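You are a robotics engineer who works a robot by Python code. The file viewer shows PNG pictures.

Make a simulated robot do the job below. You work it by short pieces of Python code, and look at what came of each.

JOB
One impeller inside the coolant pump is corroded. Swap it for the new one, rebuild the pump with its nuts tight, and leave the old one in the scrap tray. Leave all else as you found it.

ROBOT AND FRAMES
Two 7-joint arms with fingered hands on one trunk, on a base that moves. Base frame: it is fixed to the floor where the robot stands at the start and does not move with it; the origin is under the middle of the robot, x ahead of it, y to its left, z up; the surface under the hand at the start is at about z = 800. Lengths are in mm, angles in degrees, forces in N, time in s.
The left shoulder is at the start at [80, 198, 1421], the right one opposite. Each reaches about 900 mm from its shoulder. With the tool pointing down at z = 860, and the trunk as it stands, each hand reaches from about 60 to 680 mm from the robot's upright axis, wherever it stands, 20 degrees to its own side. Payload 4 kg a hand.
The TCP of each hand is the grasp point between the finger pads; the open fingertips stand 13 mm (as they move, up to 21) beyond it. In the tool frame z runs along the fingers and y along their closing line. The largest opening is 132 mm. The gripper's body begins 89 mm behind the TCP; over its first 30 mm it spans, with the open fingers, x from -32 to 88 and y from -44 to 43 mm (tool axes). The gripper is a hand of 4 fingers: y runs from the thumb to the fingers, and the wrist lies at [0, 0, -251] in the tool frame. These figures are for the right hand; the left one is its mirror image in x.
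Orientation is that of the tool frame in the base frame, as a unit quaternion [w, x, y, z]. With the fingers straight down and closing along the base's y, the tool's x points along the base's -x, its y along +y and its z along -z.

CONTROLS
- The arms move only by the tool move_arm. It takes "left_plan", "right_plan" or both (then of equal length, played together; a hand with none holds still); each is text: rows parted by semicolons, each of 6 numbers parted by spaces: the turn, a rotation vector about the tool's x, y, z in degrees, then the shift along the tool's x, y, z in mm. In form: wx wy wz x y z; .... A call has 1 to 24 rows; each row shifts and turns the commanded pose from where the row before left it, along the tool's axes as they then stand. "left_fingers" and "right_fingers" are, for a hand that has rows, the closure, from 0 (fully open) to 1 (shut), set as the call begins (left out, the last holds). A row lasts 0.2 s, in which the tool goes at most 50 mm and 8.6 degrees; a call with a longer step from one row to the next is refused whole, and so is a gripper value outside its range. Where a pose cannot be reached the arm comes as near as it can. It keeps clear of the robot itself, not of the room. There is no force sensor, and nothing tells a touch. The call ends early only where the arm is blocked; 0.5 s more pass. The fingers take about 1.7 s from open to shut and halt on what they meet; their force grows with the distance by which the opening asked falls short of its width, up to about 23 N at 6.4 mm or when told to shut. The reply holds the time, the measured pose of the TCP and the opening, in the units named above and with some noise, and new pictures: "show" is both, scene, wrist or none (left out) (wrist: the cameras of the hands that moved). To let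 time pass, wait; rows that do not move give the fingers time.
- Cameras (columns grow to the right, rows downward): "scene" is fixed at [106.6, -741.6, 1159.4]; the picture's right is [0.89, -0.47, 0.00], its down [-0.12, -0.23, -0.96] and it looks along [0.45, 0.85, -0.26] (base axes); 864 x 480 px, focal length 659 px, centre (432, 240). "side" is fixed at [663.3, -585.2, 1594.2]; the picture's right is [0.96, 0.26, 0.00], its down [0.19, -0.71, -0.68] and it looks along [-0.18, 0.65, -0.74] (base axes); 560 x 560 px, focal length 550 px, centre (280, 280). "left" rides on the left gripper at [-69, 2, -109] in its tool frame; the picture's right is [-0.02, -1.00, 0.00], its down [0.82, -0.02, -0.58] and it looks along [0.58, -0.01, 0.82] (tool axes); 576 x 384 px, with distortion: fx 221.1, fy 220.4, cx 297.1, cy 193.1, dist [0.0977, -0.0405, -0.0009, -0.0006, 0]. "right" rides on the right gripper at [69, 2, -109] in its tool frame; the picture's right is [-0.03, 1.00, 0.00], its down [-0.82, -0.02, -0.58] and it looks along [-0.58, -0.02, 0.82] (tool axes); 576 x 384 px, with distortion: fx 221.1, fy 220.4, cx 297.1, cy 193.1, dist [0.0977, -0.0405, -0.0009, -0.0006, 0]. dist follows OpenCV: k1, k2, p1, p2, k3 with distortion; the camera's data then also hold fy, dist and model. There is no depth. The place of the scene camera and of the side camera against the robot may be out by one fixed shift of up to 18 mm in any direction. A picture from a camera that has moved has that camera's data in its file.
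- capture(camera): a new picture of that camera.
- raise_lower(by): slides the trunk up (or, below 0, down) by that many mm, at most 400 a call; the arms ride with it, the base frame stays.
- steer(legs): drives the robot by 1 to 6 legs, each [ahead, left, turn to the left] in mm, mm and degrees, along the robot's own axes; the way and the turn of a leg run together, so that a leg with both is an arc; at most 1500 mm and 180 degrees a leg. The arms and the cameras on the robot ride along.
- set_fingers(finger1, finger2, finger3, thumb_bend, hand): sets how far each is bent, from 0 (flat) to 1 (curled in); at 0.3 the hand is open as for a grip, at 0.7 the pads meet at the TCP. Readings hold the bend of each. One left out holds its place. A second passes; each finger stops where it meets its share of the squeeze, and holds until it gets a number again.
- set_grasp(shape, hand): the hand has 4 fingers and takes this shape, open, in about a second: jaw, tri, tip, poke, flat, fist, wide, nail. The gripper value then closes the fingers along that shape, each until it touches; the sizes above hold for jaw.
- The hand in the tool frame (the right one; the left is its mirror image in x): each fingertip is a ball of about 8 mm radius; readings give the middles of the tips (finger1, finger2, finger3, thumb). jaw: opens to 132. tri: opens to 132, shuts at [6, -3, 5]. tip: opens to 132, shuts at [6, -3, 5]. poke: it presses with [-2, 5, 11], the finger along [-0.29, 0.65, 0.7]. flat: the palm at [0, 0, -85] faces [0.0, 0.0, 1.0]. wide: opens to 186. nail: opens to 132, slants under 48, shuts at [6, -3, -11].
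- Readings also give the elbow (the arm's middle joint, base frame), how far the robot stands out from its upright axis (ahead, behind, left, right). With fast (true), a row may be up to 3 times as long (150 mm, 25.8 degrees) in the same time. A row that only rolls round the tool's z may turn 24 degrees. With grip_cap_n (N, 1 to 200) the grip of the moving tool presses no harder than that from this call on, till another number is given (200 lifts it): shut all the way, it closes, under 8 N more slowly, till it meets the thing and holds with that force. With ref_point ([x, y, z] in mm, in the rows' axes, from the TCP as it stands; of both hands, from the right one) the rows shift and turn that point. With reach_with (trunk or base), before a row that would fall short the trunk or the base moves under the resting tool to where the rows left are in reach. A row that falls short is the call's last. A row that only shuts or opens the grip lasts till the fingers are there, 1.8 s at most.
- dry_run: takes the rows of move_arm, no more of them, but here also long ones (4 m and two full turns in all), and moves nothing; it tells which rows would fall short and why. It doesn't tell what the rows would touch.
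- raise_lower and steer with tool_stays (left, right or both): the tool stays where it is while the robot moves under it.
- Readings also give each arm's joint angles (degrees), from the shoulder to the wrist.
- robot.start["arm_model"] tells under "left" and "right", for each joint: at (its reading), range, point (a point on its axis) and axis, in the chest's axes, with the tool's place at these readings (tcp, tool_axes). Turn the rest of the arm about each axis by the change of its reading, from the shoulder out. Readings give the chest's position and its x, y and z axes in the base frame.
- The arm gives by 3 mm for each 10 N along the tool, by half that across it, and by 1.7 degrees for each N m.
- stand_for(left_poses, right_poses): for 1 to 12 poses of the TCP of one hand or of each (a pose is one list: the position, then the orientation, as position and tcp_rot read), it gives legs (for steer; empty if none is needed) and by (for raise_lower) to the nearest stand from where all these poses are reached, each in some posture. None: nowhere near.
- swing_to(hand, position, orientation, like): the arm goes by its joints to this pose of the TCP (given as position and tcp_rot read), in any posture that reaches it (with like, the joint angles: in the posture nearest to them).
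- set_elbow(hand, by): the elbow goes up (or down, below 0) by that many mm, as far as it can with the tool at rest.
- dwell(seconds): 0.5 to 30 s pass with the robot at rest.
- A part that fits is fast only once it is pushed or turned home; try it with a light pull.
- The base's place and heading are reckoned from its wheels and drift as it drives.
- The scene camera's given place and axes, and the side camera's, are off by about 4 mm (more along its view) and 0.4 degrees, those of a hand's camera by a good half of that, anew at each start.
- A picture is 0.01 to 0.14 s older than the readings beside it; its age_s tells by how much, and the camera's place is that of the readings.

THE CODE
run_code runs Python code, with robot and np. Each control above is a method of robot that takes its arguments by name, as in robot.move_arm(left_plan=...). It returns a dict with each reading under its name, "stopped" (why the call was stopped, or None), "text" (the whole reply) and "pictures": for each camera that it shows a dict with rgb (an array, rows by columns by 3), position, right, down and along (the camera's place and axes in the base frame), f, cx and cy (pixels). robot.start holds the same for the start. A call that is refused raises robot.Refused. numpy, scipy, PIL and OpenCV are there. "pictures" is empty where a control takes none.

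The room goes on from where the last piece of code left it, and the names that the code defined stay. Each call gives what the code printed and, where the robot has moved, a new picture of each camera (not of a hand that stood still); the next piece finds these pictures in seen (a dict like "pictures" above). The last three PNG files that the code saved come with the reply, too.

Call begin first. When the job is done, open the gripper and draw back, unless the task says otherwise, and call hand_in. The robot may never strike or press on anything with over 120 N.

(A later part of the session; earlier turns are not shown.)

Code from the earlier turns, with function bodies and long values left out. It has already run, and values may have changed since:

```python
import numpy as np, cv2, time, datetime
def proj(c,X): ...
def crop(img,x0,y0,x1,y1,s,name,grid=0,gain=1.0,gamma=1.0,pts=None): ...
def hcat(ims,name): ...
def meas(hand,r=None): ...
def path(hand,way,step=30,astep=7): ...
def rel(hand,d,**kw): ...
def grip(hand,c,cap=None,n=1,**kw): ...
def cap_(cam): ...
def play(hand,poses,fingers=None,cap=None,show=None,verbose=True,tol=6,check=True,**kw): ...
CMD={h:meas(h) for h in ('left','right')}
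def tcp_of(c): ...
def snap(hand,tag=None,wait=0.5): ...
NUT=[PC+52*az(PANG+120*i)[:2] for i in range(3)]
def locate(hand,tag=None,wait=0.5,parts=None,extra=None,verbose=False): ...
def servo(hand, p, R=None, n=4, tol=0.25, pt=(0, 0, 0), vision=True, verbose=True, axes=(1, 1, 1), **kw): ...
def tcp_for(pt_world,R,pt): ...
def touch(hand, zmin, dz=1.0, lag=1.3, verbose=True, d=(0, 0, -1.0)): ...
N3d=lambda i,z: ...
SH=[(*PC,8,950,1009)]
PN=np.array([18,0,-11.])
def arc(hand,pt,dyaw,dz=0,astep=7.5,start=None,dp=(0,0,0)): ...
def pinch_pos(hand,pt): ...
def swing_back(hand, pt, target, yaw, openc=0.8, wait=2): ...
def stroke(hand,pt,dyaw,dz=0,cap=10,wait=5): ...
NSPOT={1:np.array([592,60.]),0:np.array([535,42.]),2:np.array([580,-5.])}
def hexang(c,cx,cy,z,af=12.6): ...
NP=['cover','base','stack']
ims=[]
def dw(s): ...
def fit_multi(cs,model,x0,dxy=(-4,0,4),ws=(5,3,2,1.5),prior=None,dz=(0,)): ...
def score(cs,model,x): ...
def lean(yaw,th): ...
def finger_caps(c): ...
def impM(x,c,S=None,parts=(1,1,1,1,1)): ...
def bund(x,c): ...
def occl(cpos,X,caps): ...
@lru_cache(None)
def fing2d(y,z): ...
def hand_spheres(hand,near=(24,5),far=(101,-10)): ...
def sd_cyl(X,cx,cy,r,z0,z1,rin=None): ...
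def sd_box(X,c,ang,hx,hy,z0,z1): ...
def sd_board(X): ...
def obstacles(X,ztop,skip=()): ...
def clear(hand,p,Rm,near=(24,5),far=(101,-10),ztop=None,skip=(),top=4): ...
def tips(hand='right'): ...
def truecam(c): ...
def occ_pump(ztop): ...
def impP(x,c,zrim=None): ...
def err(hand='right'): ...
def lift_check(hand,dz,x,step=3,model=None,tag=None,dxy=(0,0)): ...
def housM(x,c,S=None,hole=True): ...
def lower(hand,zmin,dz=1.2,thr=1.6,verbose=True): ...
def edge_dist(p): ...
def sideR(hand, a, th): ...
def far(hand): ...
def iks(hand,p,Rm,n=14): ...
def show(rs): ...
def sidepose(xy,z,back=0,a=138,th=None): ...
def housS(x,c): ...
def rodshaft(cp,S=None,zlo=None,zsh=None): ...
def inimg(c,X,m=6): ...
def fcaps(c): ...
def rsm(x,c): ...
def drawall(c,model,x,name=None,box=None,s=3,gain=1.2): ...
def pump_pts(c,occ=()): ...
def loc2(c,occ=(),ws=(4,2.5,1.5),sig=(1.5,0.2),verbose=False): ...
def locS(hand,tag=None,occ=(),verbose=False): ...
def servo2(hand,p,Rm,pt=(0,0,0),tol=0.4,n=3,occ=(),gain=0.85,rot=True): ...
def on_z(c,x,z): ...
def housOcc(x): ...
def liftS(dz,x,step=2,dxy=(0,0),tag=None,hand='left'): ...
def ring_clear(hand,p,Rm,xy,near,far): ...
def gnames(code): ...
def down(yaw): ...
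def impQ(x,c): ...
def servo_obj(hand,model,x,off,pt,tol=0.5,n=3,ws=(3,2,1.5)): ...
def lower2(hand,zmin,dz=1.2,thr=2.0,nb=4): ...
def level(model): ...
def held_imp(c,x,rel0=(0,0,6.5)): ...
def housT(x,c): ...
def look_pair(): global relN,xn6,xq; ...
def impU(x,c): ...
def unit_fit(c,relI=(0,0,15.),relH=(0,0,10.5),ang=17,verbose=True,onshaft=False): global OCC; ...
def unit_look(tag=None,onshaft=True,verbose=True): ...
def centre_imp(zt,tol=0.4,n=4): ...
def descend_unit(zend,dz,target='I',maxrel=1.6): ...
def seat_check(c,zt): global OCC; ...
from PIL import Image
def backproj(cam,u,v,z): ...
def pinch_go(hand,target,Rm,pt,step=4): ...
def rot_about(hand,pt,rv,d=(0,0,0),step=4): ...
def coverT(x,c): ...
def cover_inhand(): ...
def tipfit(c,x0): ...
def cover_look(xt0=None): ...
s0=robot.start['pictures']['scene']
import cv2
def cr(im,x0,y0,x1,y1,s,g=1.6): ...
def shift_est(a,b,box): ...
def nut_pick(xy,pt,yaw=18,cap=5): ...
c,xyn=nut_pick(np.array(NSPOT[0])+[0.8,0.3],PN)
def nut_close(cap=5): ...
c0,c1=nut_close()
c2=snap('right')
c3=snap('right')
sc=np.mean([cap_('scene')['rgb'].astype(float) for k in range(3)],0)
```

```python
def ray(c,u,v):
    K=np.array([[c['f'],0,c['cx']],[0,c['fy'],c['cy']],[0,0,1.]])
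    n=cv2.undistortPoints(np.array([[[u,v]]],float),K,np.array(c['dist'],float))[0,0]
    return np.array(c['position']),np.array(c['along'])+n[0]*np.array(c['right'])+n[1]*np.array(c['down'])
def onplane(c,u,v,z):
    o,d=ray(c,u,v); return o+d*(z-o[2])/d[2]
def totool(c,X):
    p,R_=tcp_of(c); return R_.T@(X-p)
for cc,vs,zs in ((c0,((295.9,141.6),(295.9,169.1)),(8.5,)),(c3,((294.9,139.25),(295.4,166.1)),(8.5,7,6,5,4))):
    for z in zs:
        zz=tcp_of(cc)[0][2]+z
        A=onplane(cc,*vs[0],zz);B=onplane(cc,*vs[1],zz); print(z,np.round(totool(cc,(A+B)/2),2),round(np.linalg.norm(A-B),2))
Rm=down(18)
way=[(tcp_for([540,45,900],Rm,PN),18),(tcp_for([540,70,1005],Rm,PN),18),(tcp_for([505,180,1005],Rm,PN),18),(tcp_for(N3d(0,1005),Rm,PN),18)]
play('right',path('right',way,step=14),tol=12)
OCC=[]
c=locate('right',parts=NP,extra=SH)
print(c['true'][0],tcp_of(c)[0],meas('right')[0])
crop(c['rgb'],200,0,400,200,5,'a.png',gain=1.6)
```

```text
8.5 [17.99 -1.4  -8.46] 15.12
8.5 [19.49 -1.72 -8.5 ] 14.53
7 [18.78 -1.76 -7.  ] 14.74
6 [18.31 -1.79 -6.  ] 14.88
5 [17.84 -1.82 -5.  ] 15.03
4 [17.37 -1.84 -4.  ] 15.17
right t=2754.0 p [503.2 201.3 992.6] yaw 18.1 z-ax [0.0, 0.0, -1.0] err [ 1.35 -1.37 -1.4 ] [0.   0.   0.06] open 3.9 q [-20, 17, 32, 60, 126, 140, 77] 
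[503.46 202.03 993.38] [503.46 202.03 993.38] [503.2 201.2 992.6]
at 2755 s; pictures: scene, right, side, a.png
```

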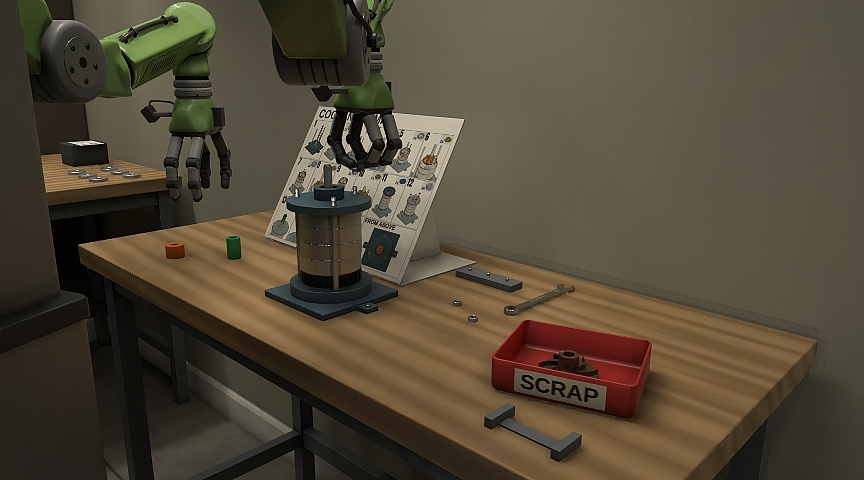

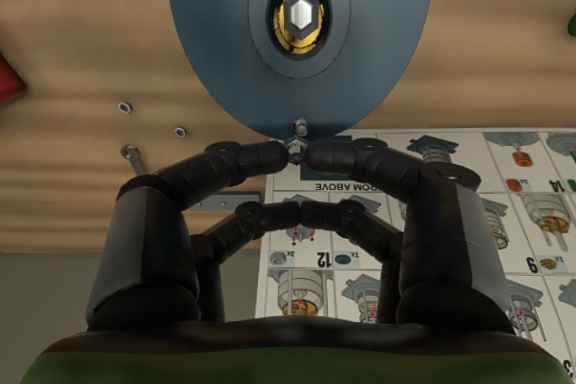

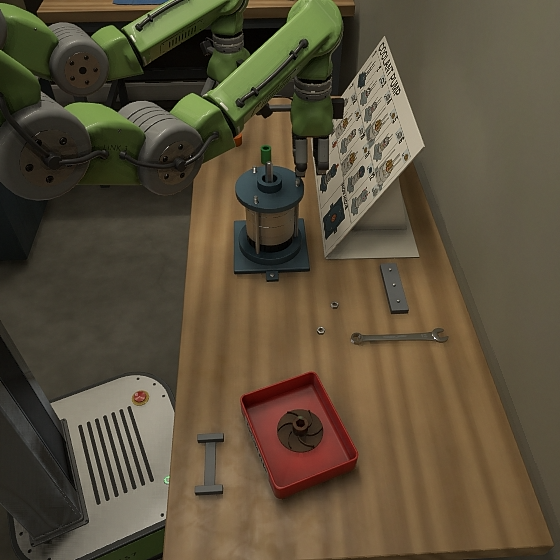

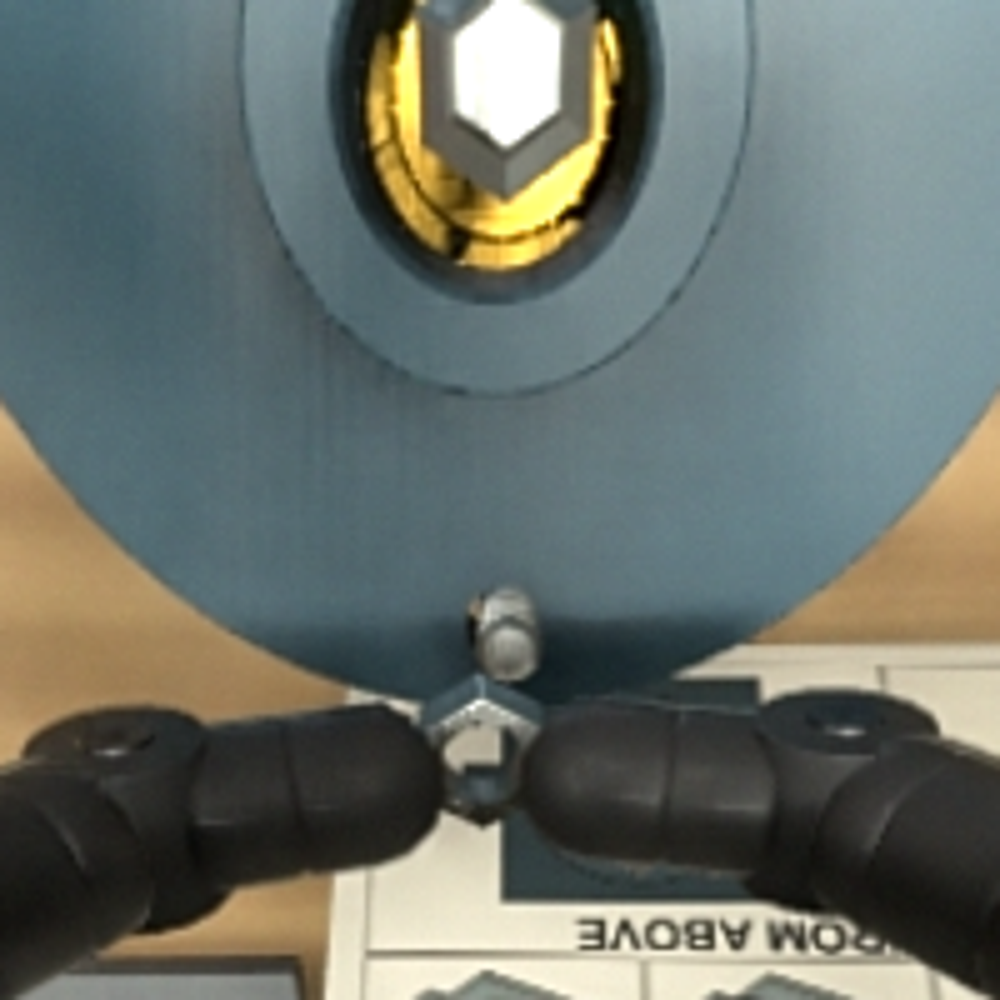

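```python
print(onplane(c,301.5,129.5,969.5),NUT[0])
PNUT=np.array([18.0,-1.8,-5.3])
def mark(c,pts,box,s,name=None,gain=1.6):
    x0,y0,x1,y1=box
    im=cr(c['rgb'],x0,y0,x1,y1,s,gain).copy()
    for P,col in pts:
        uv=proj(c,np.atleast_2d(P))
        for u,v in uv: cv2.circle(im,(int(round((u-x0+0.5)*s)),int(round((v-y0+0.5)*s))),1,col,-1)
    if name: Image.fromarray(im).save(name)
    return im
def circ3(C,r,n=24): a=np.linspace(0,2*np.pi,n,endpoint=False); return np.c_[C[0]+r*np.cos(a),C[1]+r*np.sin(a),np.full(n,C[2])]
def nutmark(c,i,pn,name=None,v0=105):
    p,R_=tcp_of(c); N=p+R_@pn; print('nut top at',np.round(N,2),'off',np.round(N[:2]-NUT[i],2))
    return mark(c,[(circ3(N3d(i,969.5),3.1),(255,0,0)),(circ3(N,4.15),(0,255,0))],(265,v0,330,v0+70),9,name)
c=servo('right',N3d(0,990),18,pt=PNUT,tol=0.4,extra=SH,parts=NP)
c=locate('right',parts=NP,extra=SH); A=nutmark(c,0,PNUT)
c=servo('right',N3d(0,980),18,pt=PNUT,tol=0.35,extra=SH,parts=NP)
c=locate('right',parts=NP,extra=SH); B=nutmark(c,0,PNUT)
Image.fromarray(np.hstack([A,B])).save('a.png')
```

```text
[483.94 197.57 969.5 ] [484.73 197.11]
  servo 0 [-2.12  2.38 -8.76] [-0.05 -0.1  -0.06]
  servo 1 [-0.06 -0.19 -0.24] [-0.13 -0.15 -0.06]
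nut top at [484.85 197.44 990.16] off [0.11 0.33]
  servo 0 [ -0.14  -0.37 -10.11] [-0.09 -0.11 -0.06]
  servo 1 [ 1.11  1.   -0.75] [-0.01 -0.15 -0.06]
  servo 2 [0.09 0.27 0.64] [ 0.01 -0.13 -0.06]
nut top at [484.63 196.84 979.39] off [-0.11 -0.28]
at 2760 s; pictures: scene, right, side, a.png
```

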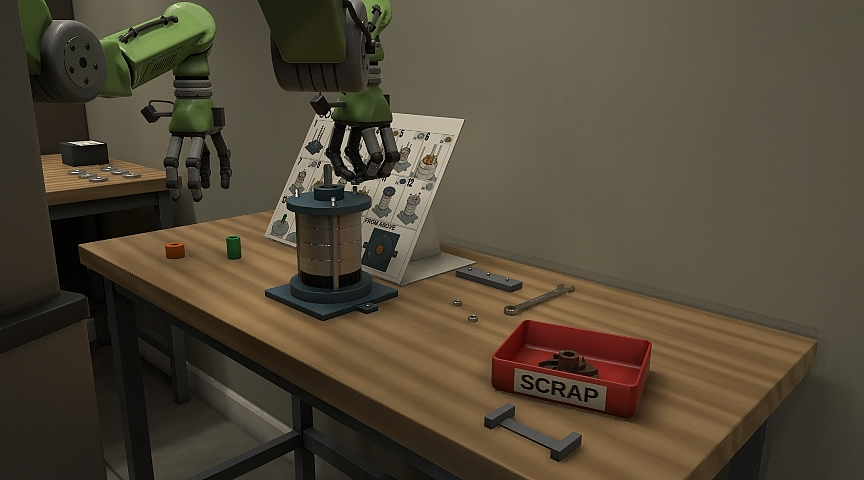

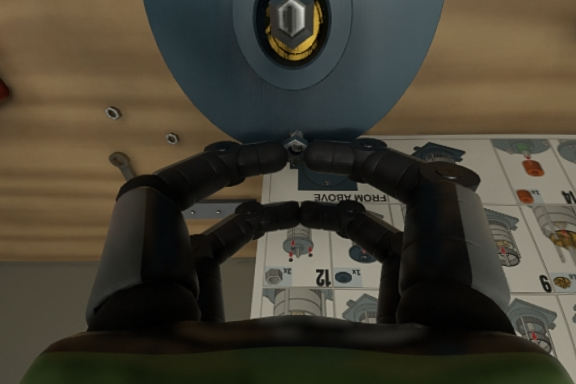

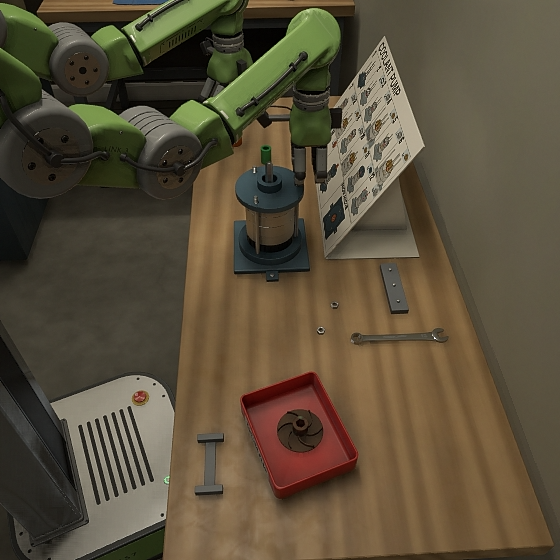

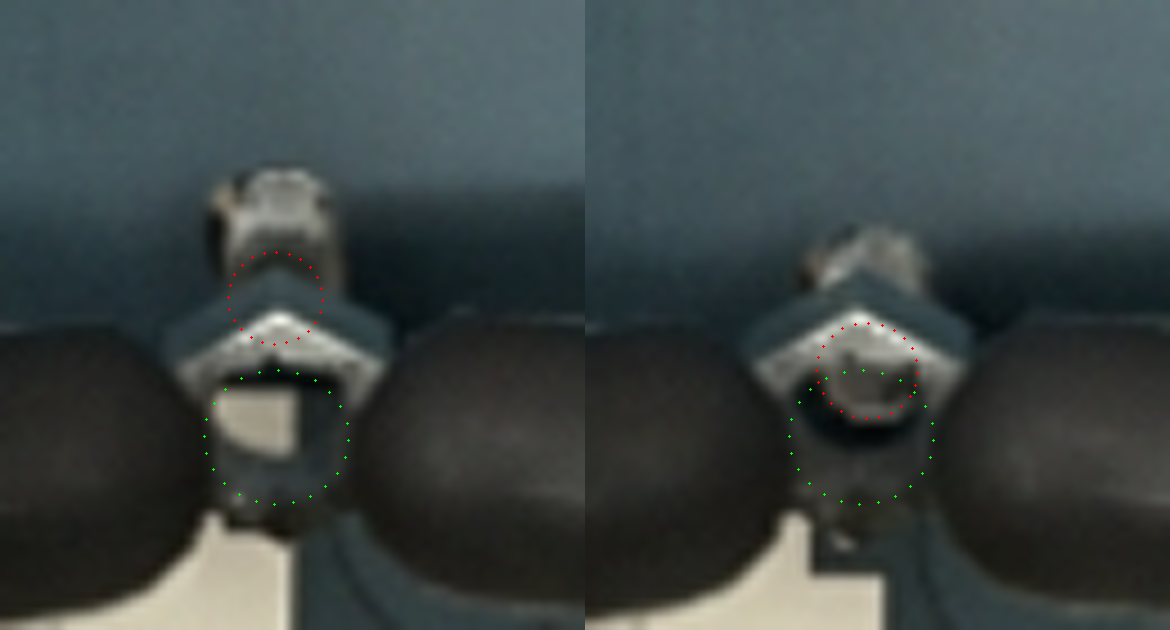

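```python
T0=NUT[0]+[-0.2,0.55]
def nut_step(i,T,z,pn,yaw,tol=0.35,n=3,v0=105):
    c=servo('right',np.r_[T,z],yaw,pt=pn,tol=tol,n=n,extra=SH,parts=NP,verbose=False)
    c=locate('right',parts=NP,extra=SH,wait=0)
    print('lag',np.round(meas('right')[0]-CMD['right'][0],1),end=' ')
    return nutmark(c,i,pn,v0=v0)
A=nut_step(0,T0,977.3,PNUT,18,n=4)
B=nut_step(0,T0,974.3,PNUT,18,n=1)
Image.fromarray(np.hstack([A,B])).save('a.png')
```

```text
lag [-0.6 -0.5 -0.6] nut top at [484.54 197.83 977.7 ] off [-0.19  0.71]
lag [-0.4 -1.5 -0.1] nut top at [484.32 198.14 974.03] off [-0.41  1.03]
at 2764 s; pictures: scene, right, side, a.png
```

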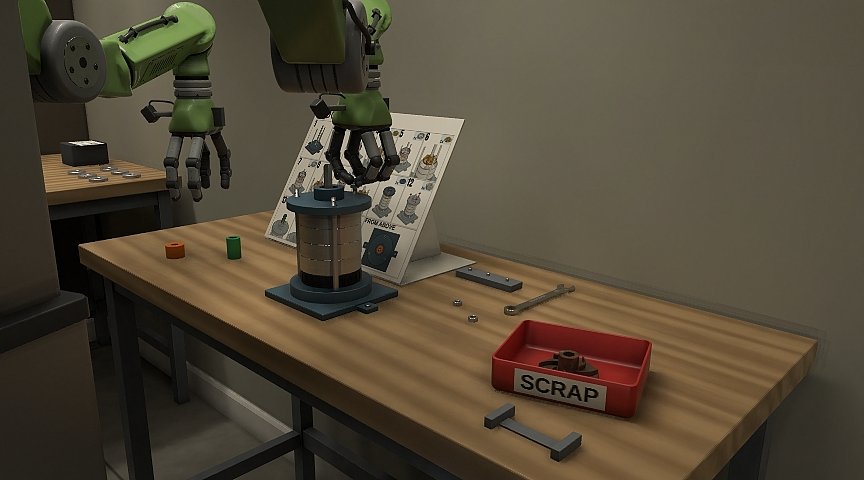

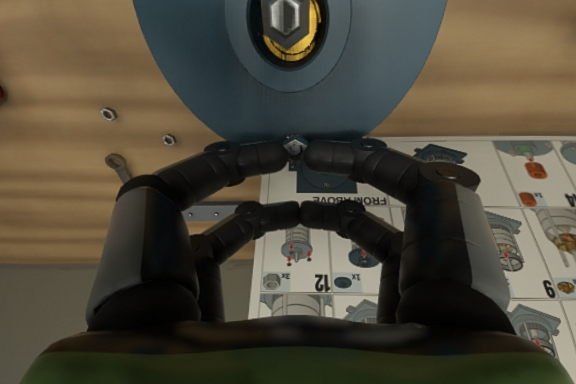

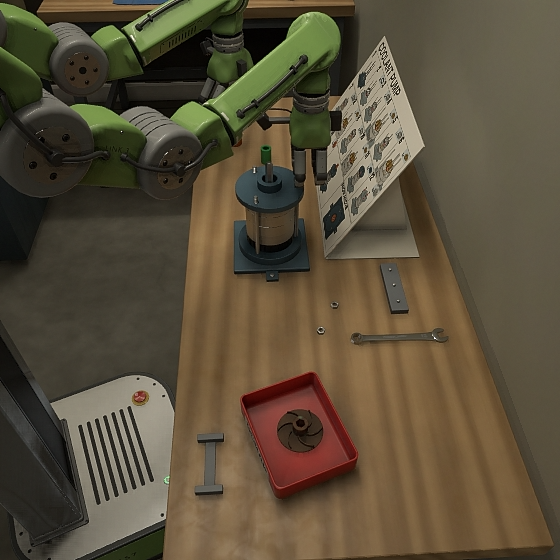

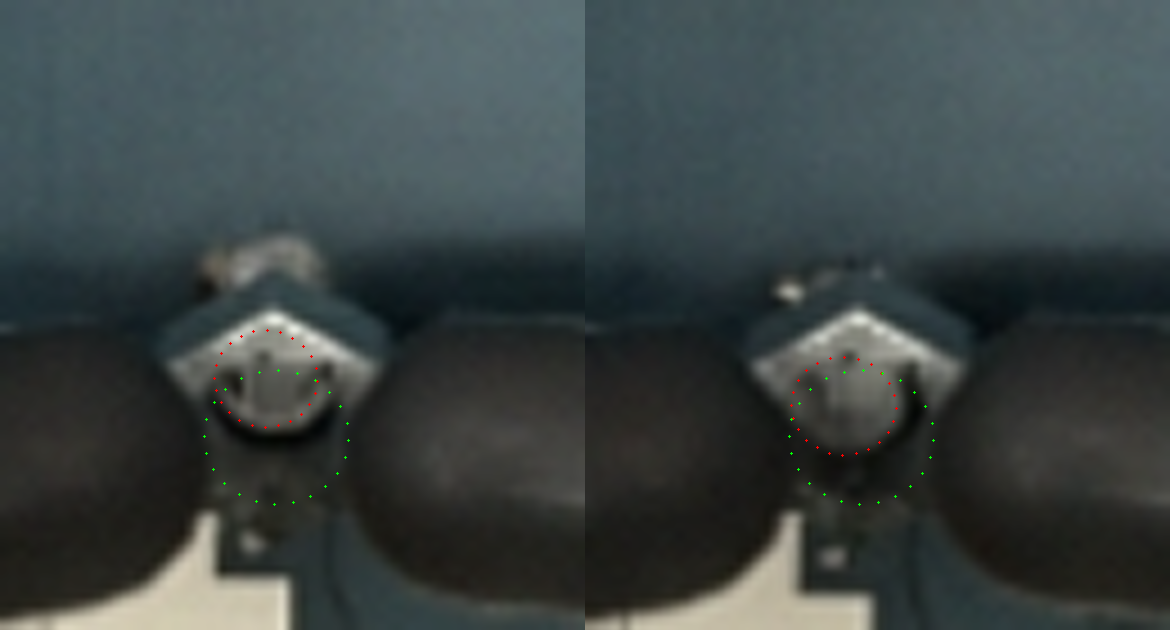

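```python
T0=NUT[0]+[-0.1,0.4]
A=nut_step(0,T0,971,PNUT,18,n=1)
B=nut_step(0,T0,968.3,PNUT,18,n=1)
C=nut_step(0,T0,966.8,PNUT,18,n=1)
Image.fromarray(np.hstack([A,B,C])).save('a.png')
tips('right')
```

```text
lag [-0.8  0.1  0. ] nut top at [484.4  197.3  970.86] off [-0.33  0.19]
lag [ 0.  -1.8  0.1] nut top at [485.63 195.36 969.58] off [ 0.9  -1.75]
lag [ 0.6 -1.6  0.2] nut top at [484.65 197.66 968.58] off [-0.08  0.54]
[[18.9, 10.3, -10.9], [-17.6, 5.9, -12.6], [-18.2, -5.8, -11.7], [19.1, -14.0, -11.2]] [0.73, 0.75, 0.76, 0.57]
at 2768 s; pictures: scene, right, side, a.png
```

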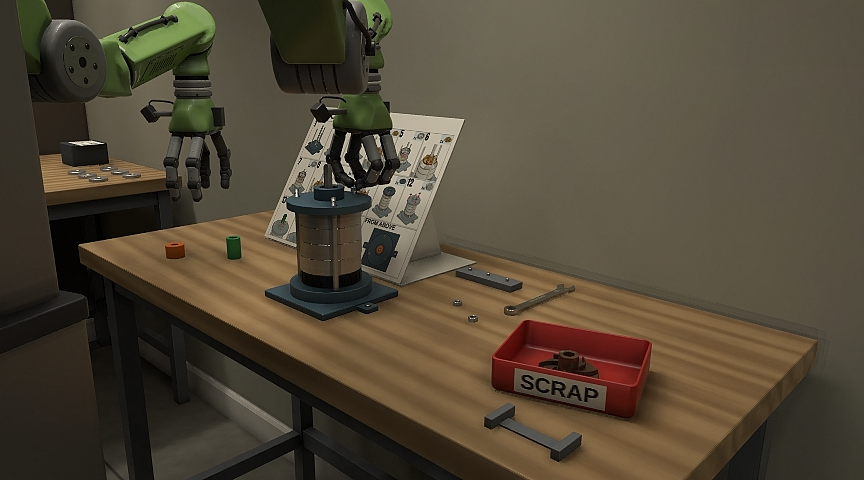

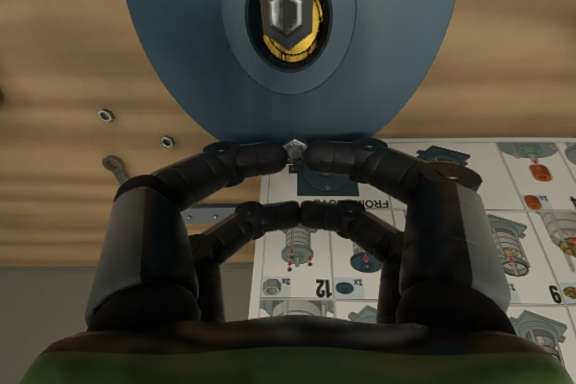

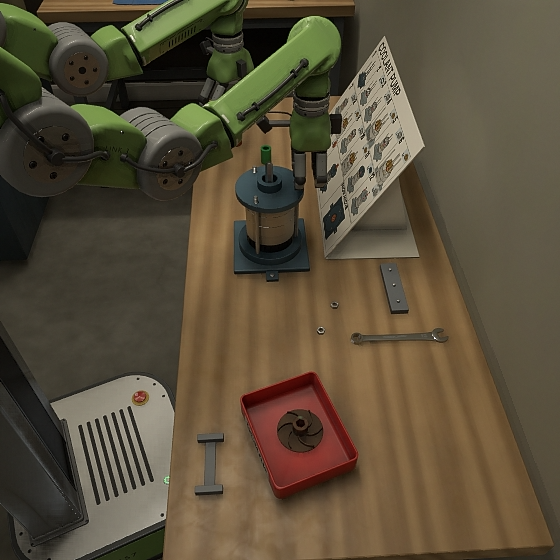

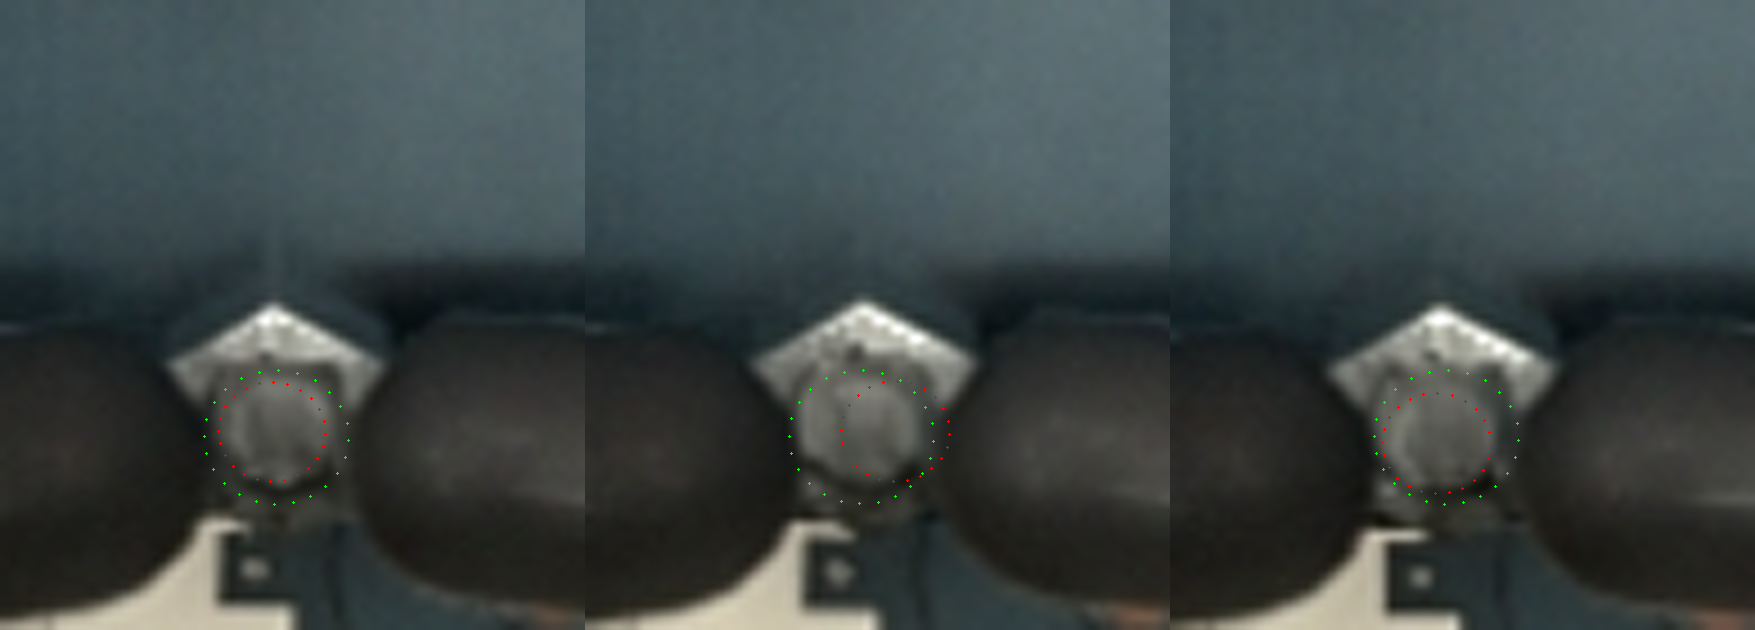

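```python
play('right',arc('right',PNUT,-30,-0.8,astep=6),verbose=False,check=False)
c=snap('right'); A=cr(c['rgb'],265,105,330,175,7,1.8)
grip('right',0.8,n=4,verbose=False)
def nut_state(i,z):
    c=locate('right',parts=NP,extra=SH)
    return c,hexang(c,*NUT[i],z)
c,h=nut_state(0,968.4); print(h, pinch_pos('right',PN)); B=cr(c['rgb'],265,105,330,175,7,1.8)
def screw(i,pt,y0,n,z0,dzs=0.2,cap=9,dy=60,dz=-0.6,zmin=967.0,T=None):
    T=NUT[i] if T is None else T
    for k in range(n):
        z=max(zmin,z0-dzs*k)
        e=swing_back('right',pt,np.r_[T,z],y0)
        tp=stroke('right',pt,-dy,dz if z>zmin+0.5 else -0.2,cap=cap)
        pr=[0,3] if pt[0]>0 else [1,2]; w=tp[pr[0],1]-tp[pr[1],1]; off=pinch_pos('right',pt)-np.r_[T,z]
        print(k,np.round(e,1),'w %.1f'%w,'mid %.1f'%(0.5*(tp[pr[0],1]+tp[pr[1],1])),np.round(off,1))
        if w<16 or np.abs(off[:2]).max()>4: print('odd grip'); return False
    return True
ok=screw(0,PN,48,2,968.8)
c=snap('right'); C=cr(c['rgb'],265,105,330,175,7,1.8)
grip('right',0.8,n=4,verbose=False)
c,h=nut_state(0,968.2); print(h); D=cr(c['rgb'],265,105,330,175,7,1.8)
Image.fromarray(np.hstack([A,B,C,D])).save('a.png')
```

```text
(np.float64(49.3), array([-0.7,  0.4]), np.float64(5.2)) [484.68 200.1  970.79]
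0 [-0.7  0.9 -1. ] w 24.6 mid 0.2 [ 0.2 -0.1  0.6]
1 [-0.6 -0.8  0.6] w 24.4 mid 0.0 [ 1.  -0.3 -1.2]
(np.float64(49.7), array([-0.7,  0.5]), np.float64(4.7))
at 2791 s; pictures: scene, right, side, a.png
```

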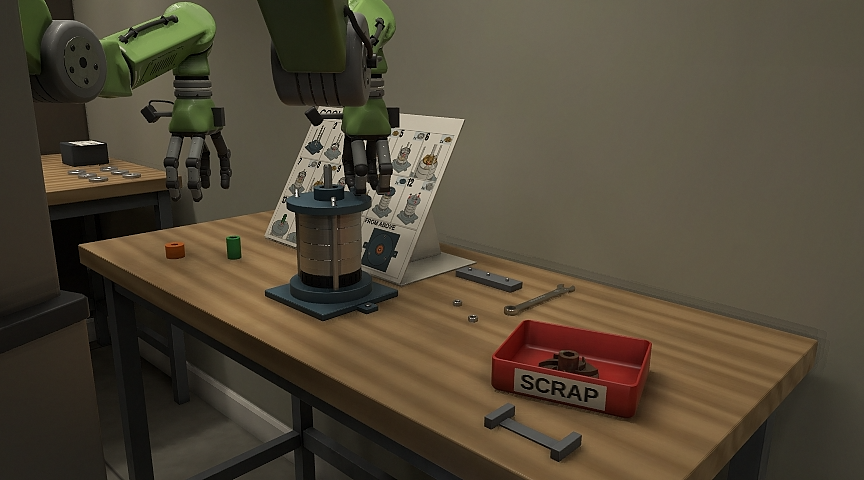

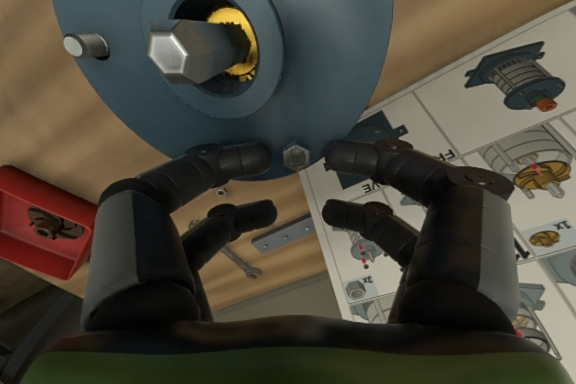

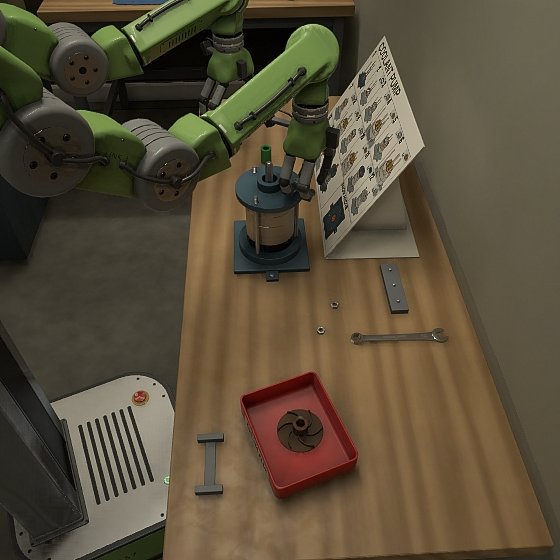

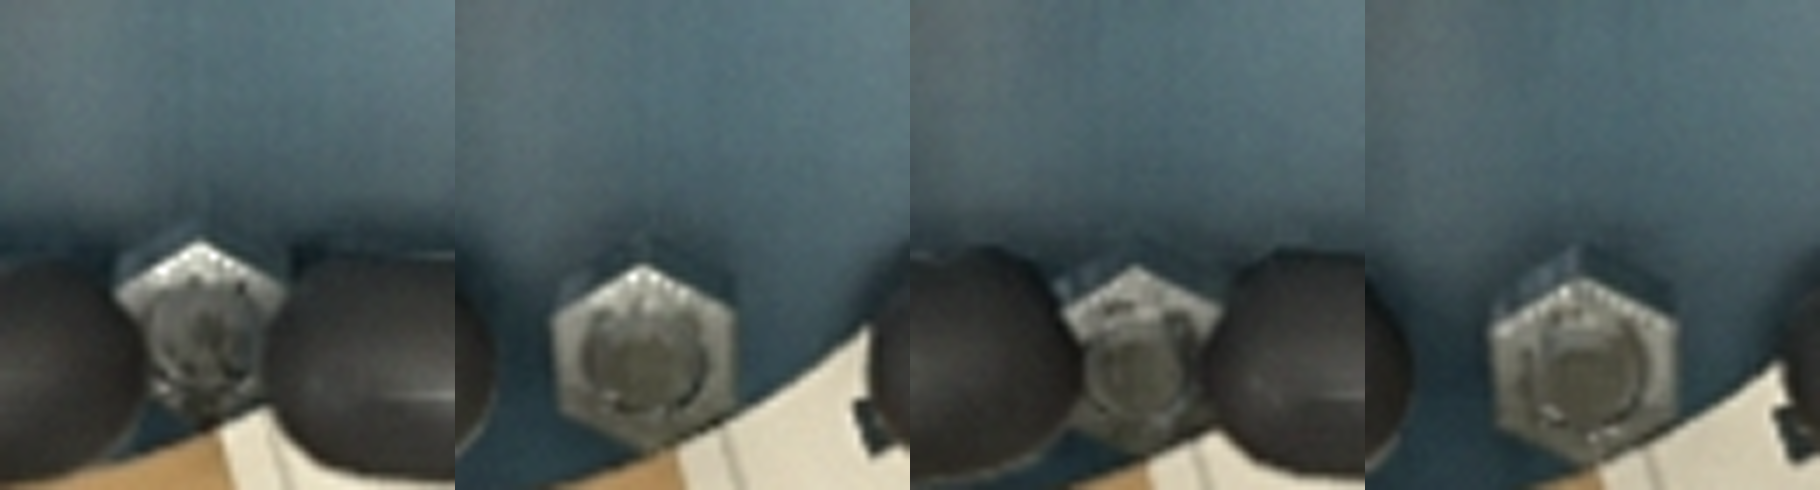

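```python
def scene_avg(n=4): return np.mean([cap_('scene')['rgb'].astype(float) for k in range(n)],0)
def scene_cmp(name='b.png',box=(285,178,372,216),s=14):
    acc=scene_avg(); Image.fromarray(np.vstack([cr(s0['rgb'],*box,s),cr(acc,*box,s)])).save(name); return acc
ok=screw(0,PN,48,10,968.4)
grip('right',0.8,n=4,verbose=False)
c,h=nut_state(0,966); print(h); D=cr(c['rgb'],265,105,330,175,7,1.8)
rel('right',[0,0,28],step=8,verbose=False); dw(0.5)
c,h=nut_state(0,966); print(h); E=cr(c['rgb'],265,85,330,155,7,1.8)
Image.fromarray(np.hstack([D,E])).save('a.png')
acc=scene_cmp()
```

```text
0 [-0.5 -0.3 -0.1] w 23.9 mid -0.2 [-0.3 -0.1 -0.7]
1 [-0.   0.2 -0.1] w 24.4 mid 0.2 [-0.6 -0.  -0.1]
2 [-0.5  0.8  0.3] w 25.5 mid 0.7 [-1.3 -1.4  0.4]
3 [-0.7  0.3 -1.1] w 24.4 mid 1.5 [ 0.1 -0.6 -0.3]
4 [ 0.5  1.6 -0.3] w 24.5 mid 0.2 [-1.3  0.5 -0. ]
5 [-1.7  1.1 -0.4] w 23.5 mid 0.8 [ 1.5 -1.1  0.3]
6 [-1.2  0.2 -0. ] w 23.6 mid 0.2 [ 0.5 -0.9 -0.2]
7 [ 1.2  0.1 -1.6] w 25.0 mid 0.3 [1.1 0.2 2.5]
8 [1.6 0.4 0.4] w 23.9 mid 0.6 [-0.8 -0.8  0.3]
9 [ 0.4 -0.3  1. ] w 23.5 mid -0.1 [-0.1 -0.4  0.7]
(np.float64(51.9), array([-0.6,  0.4]), np.float64(5.0))
(np.float64(51.3), array([-0.8,  0.2]), np.float64(5.8))
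at 2878 s; pictures: scene, right, side, a.png, b.png
```

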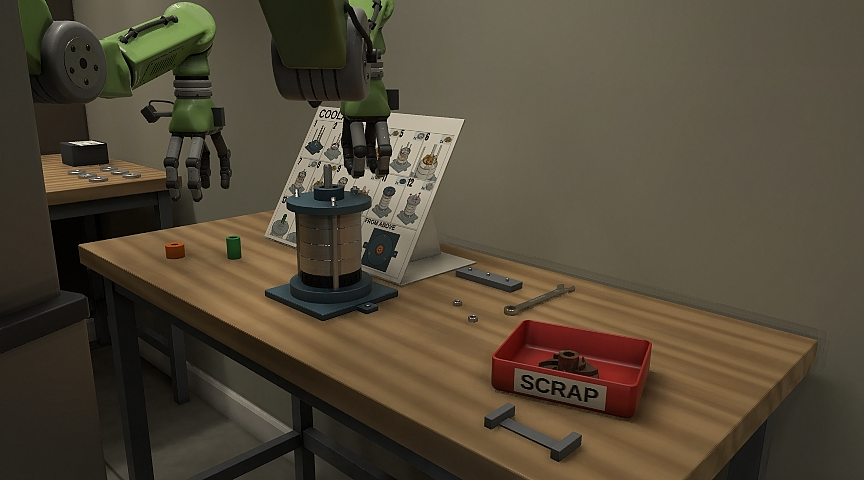

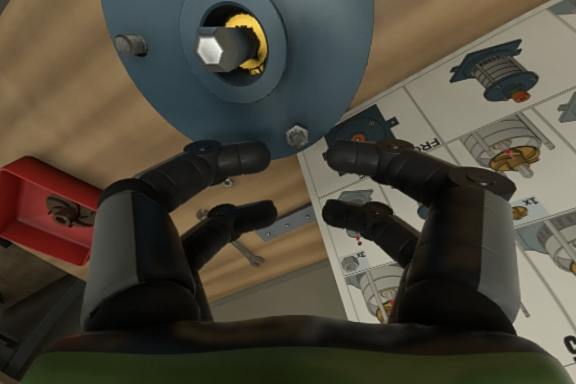

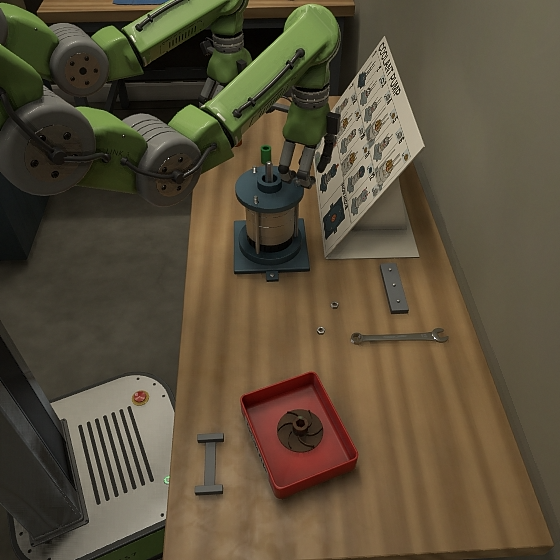

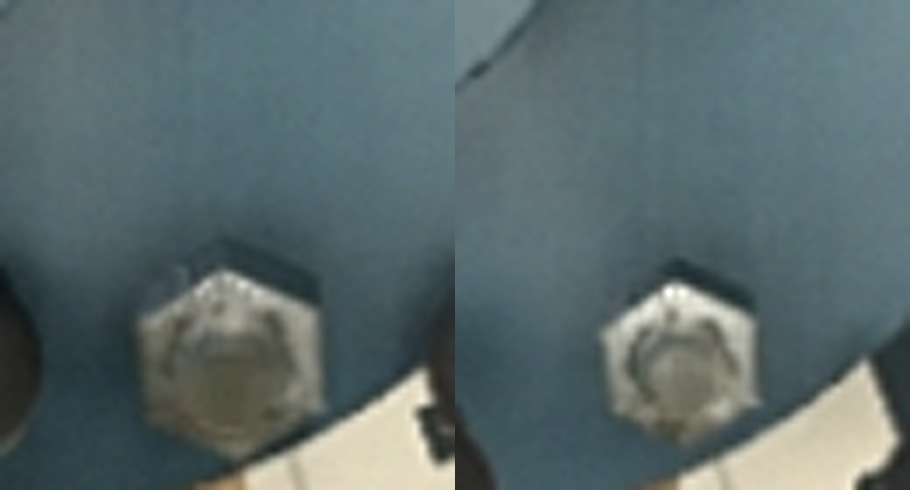

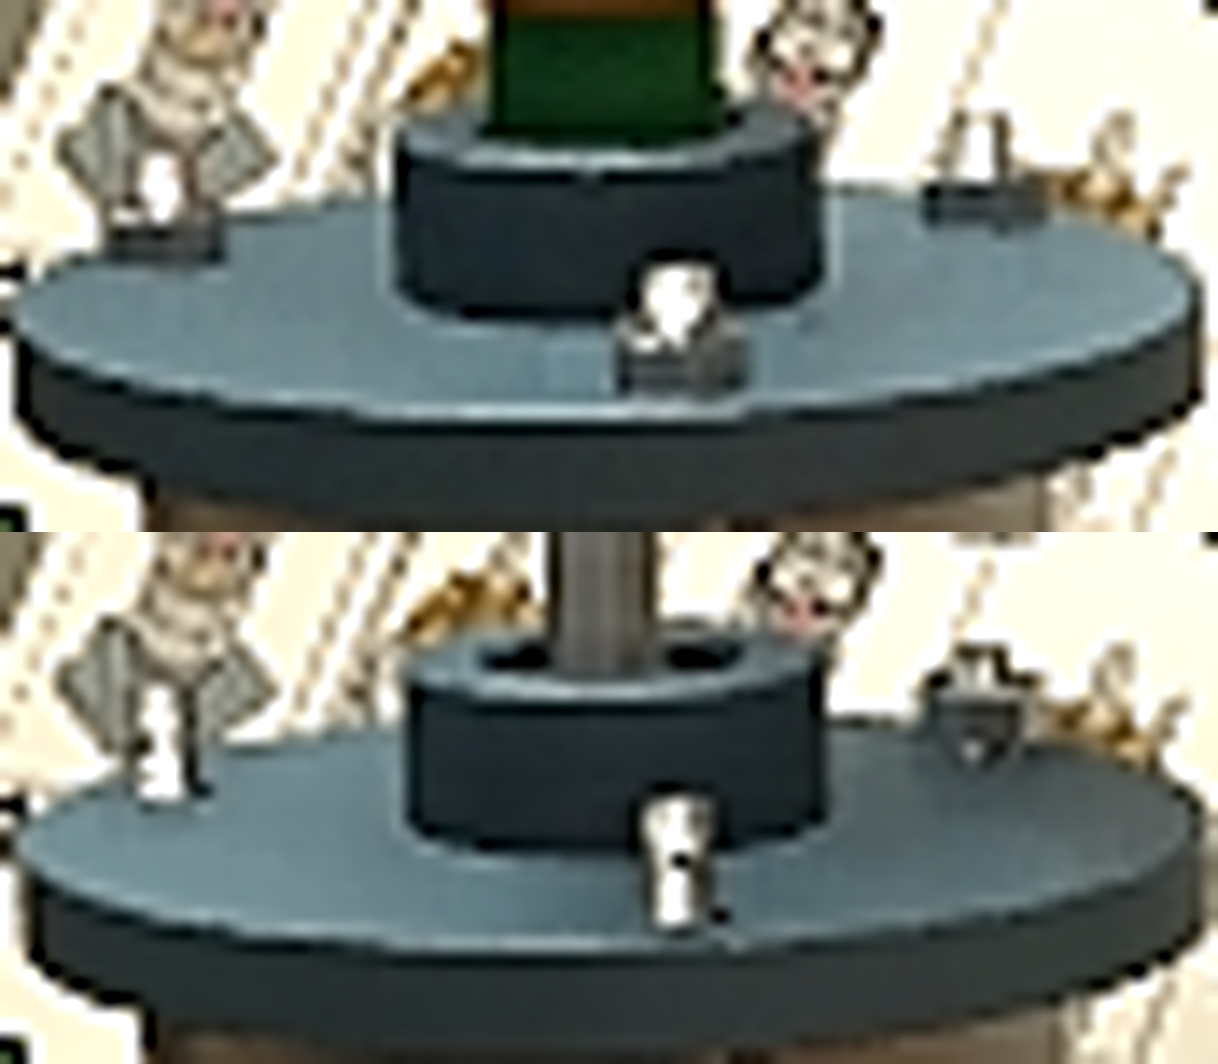

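```python
YR={0:(-27,63),1:(93,183),2:(33,123)}
def meas_stroke(i,pt,ang,cap,dy=40,z=967.0,zn=963.6,T=None):
    T=NUT[i] if T is None else T
    lo,hi=YR[i]; y0=hi-((hi-ang)%60); d=min(dy,y0-lo)
    swing_back('right',pt,np.r_[T,z],y0)
    c=servo('right',np.r_[T,z],y0,pt=pt,tol=0.6,n=2,extra=SH,verbose=False,parts=NP)
    tp=stroke('right',pt,-d,-0.1,cap=cap,wait=7); off=pinch_pos('right',pt)-np.r_[T,z]
    c1=snap('right')
    grip('right',0.8,n=4,verbose=False)
    c,h=nut_state(i,zn)
    turned=(ang-h[0]+10)%60-10
    pr=[0,3] if pt[0]>0 else [1,2]
    print('y0 %.1f stroke %.0f cap %d turned %.1f'%(y0,d,cap,turned),'w %.1f'%(tp[pr[0],1]-tp[pr[1],1]),np.round(off,1),h)
    v0=115 if pt[0]>0 else 175
    ims.append(np.vstack([cr(c1['rgb'],265,v0,330,v0+70,4,1.8),cr(c['rgb'],265,v0,330,v0+70,4,1.8)]))
    return h[0],turned,d
T0=NUT[0]+[-0.3,0.3]
swing_back('right',PN,np.r_[T0,968],-10)
ok=screw(0,PN,50,8,967.0,T=T0)
grip('right',0.8,n=4,verbose=False)
c,h=nut_state(0,964.3); print(h); ang=h[0]; ims=[]
for k in range(10):
    ang,turned,d=meas_stroke(0,PN,ang,9,T=T0)
    if turned<d-15: break
Image.fromarray(np.hstack(ims[-6:])).save('a.png')
```

```text
0 [-0.3  0.4  0.2] w 24.4 mid 0.3 [ 0.4 -0.5  1.2]
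1 [ 0.7  0.2 -0.5] w 23.1 mid 0.4 [ 0.2 -1.2  1. ]
2 [-0.2 -1.1  0.1] w 22.5 mid -0.2 [ 1.  -0.5  2.3]
3 [-0.  -0.3  0. ] w 24.7 mid 0.2 [-1.1 -0.6  1.3]
4 [ 0.6 -0.1  0.3] w 23.0 mid -0.5 [-1.5  0.4  0.6]
5 [ 0.7 -0.5  0.5] w 24.1 mid 0.2 [-1.3 -0.4  0.6]
6 [ 0.8 -0.   0.2] w 25.0 mid 0.0 [-0.  -0.8  1.1]
7 [-0.6 -0.9 -1.6] w 23.7 mid 0.2 [ 1.6 -0.5  3.3]
(np.float64(50.2), array([-0.8,  0.4]), np.float64(5.2))
y0 50.2 stroke 40 cap 9 turned 38.3 w 23.2 [-0.5 -0.7  1.2] (np.float64(11.9), array([-0.1,  0.5]), np.float64(6.2))
y0 11.9 stroke 39 cap 9 turned 39.2 w 22.7 [-1.1 -0.5  0.3] (np.float64(32.7), array([-0.7,  0.2]), np.float64(4.3))
y0 32.7 stroke 40 cap 9 turned 37.4 w 24.7 [-0.6 -0.6  1.1] (np.float64(55.3), array([-0.5,  0.4]), np.float64(5.8))
y0 55.3 stroke 40 cap 9 turned 40.1 w 23.8 [ 0.3 -0.1  0.4] (np.float64(15.2), array([-0.2,  0.6]), np.float64(6.8))
y0 15.2 stroke 40 cap 9 turned 39.4 w 23.8 [-0.5 -1.6  2.3] (np.float64(35.8), array([-0.7,  0.1]), np.float64(4.5))
y0 35.8 stroke 40 cap 9 turned 38.3 w 22.7 [-1.  -1.3  2. ] (np.float64(57.5), array([-0.5,  0.3]), np.float64(5.8))
y0 57.5 stroke 40 cap 9 turned 34.2 w 24.3 [ 0.3 -1.1  0.6] (np.float64(23.3), array([-0.4,  0.2]), np.float64(6.4))
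y0 23.3 stroke 40 cap 9 turned -1.1 w 24.8 [-1.4 -0.5  1.3] (np.float64(24.4), array([-0.7,  0.2]), np.float64(4.9))
at 3035 s; pictures: scene, right, side, a.png
```

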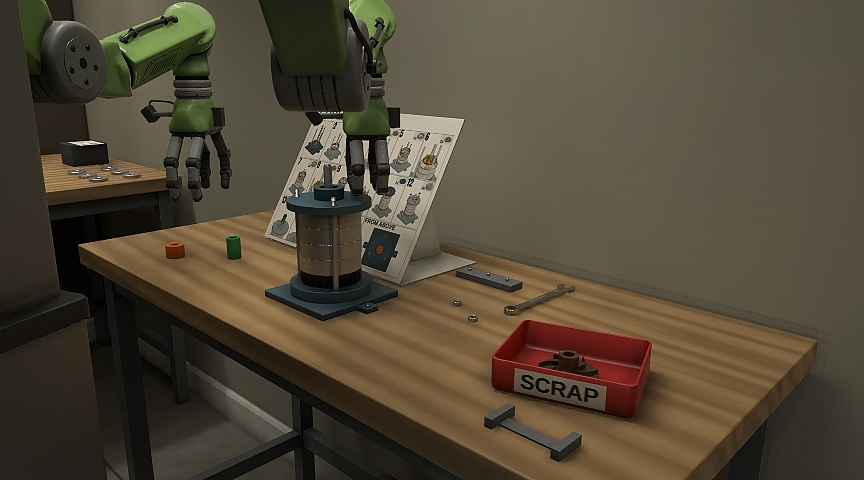

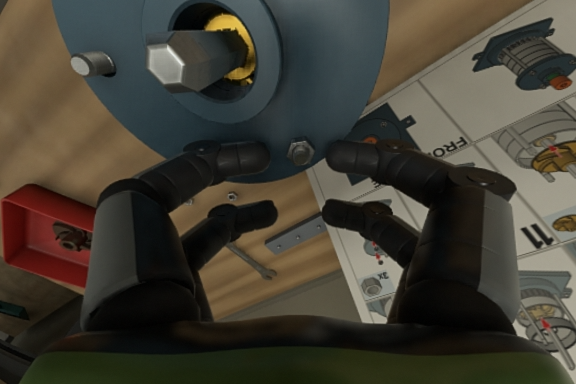

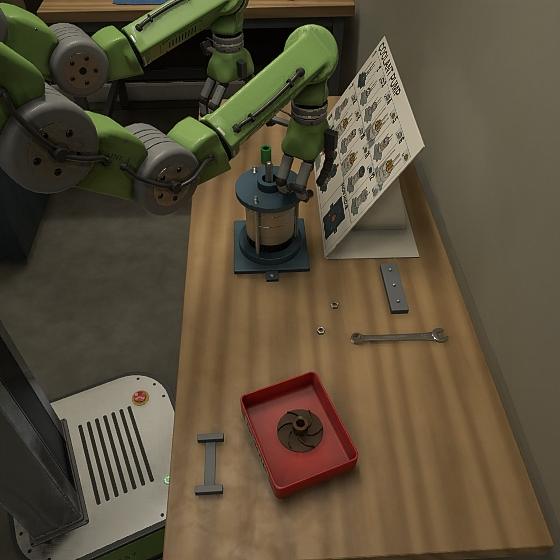

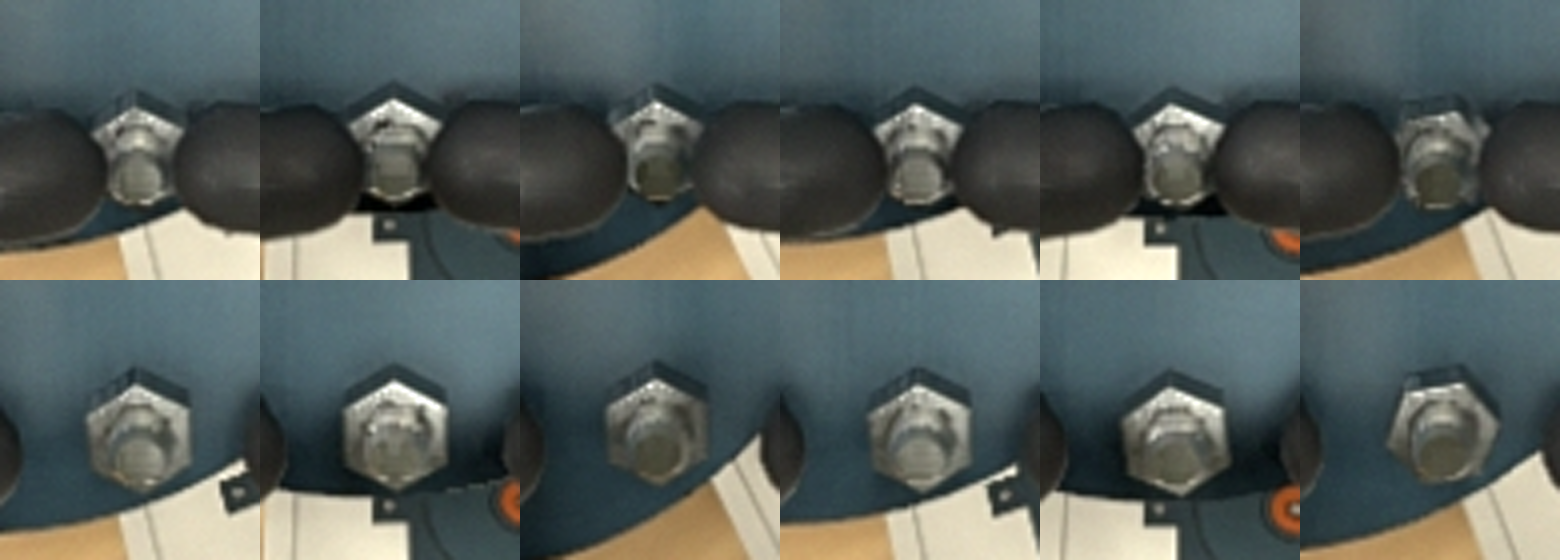

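```python
ims=[]
for cap in (14,14,20,20):
    ang,turned,d=meas_stroke(0,PN,ang,cap,dy=24,T=T0)
Image.fromarray(np.hstack(ims[-6:])).save('a.png')
```

```text
y0 24.4 stroke 24 cap 14 turned 7.4 w 25.3 [ 0.3 -0.9  1.5] (np.float64(17.0), array([-0.7, -0.1]), np.float64(5.5))
y0 17.0 stroke 24 cap 14 turned 18.1 w 24.0 [ 0.2 -1.3  0.9] (np.float64(58.9), array([-0.7, -0.2]), np.float64(5.5))
y0 58.9 stroke 24 cap 20 turned 20.0 w 23.4 [0.4 0.7 1.9] (np.float64(38.9), array([-0.4, -0.4]), np.float64(6.2))
y0 38.9 stroke 24 cap 20 turned 13.3 w 23.4 [ 1.6 -1.   2.2] (np.float64(25.6), array([-0.4, -0.6]), np.float64(6.4))
at 3076 s; pictures: scene, right, side, a.png
```

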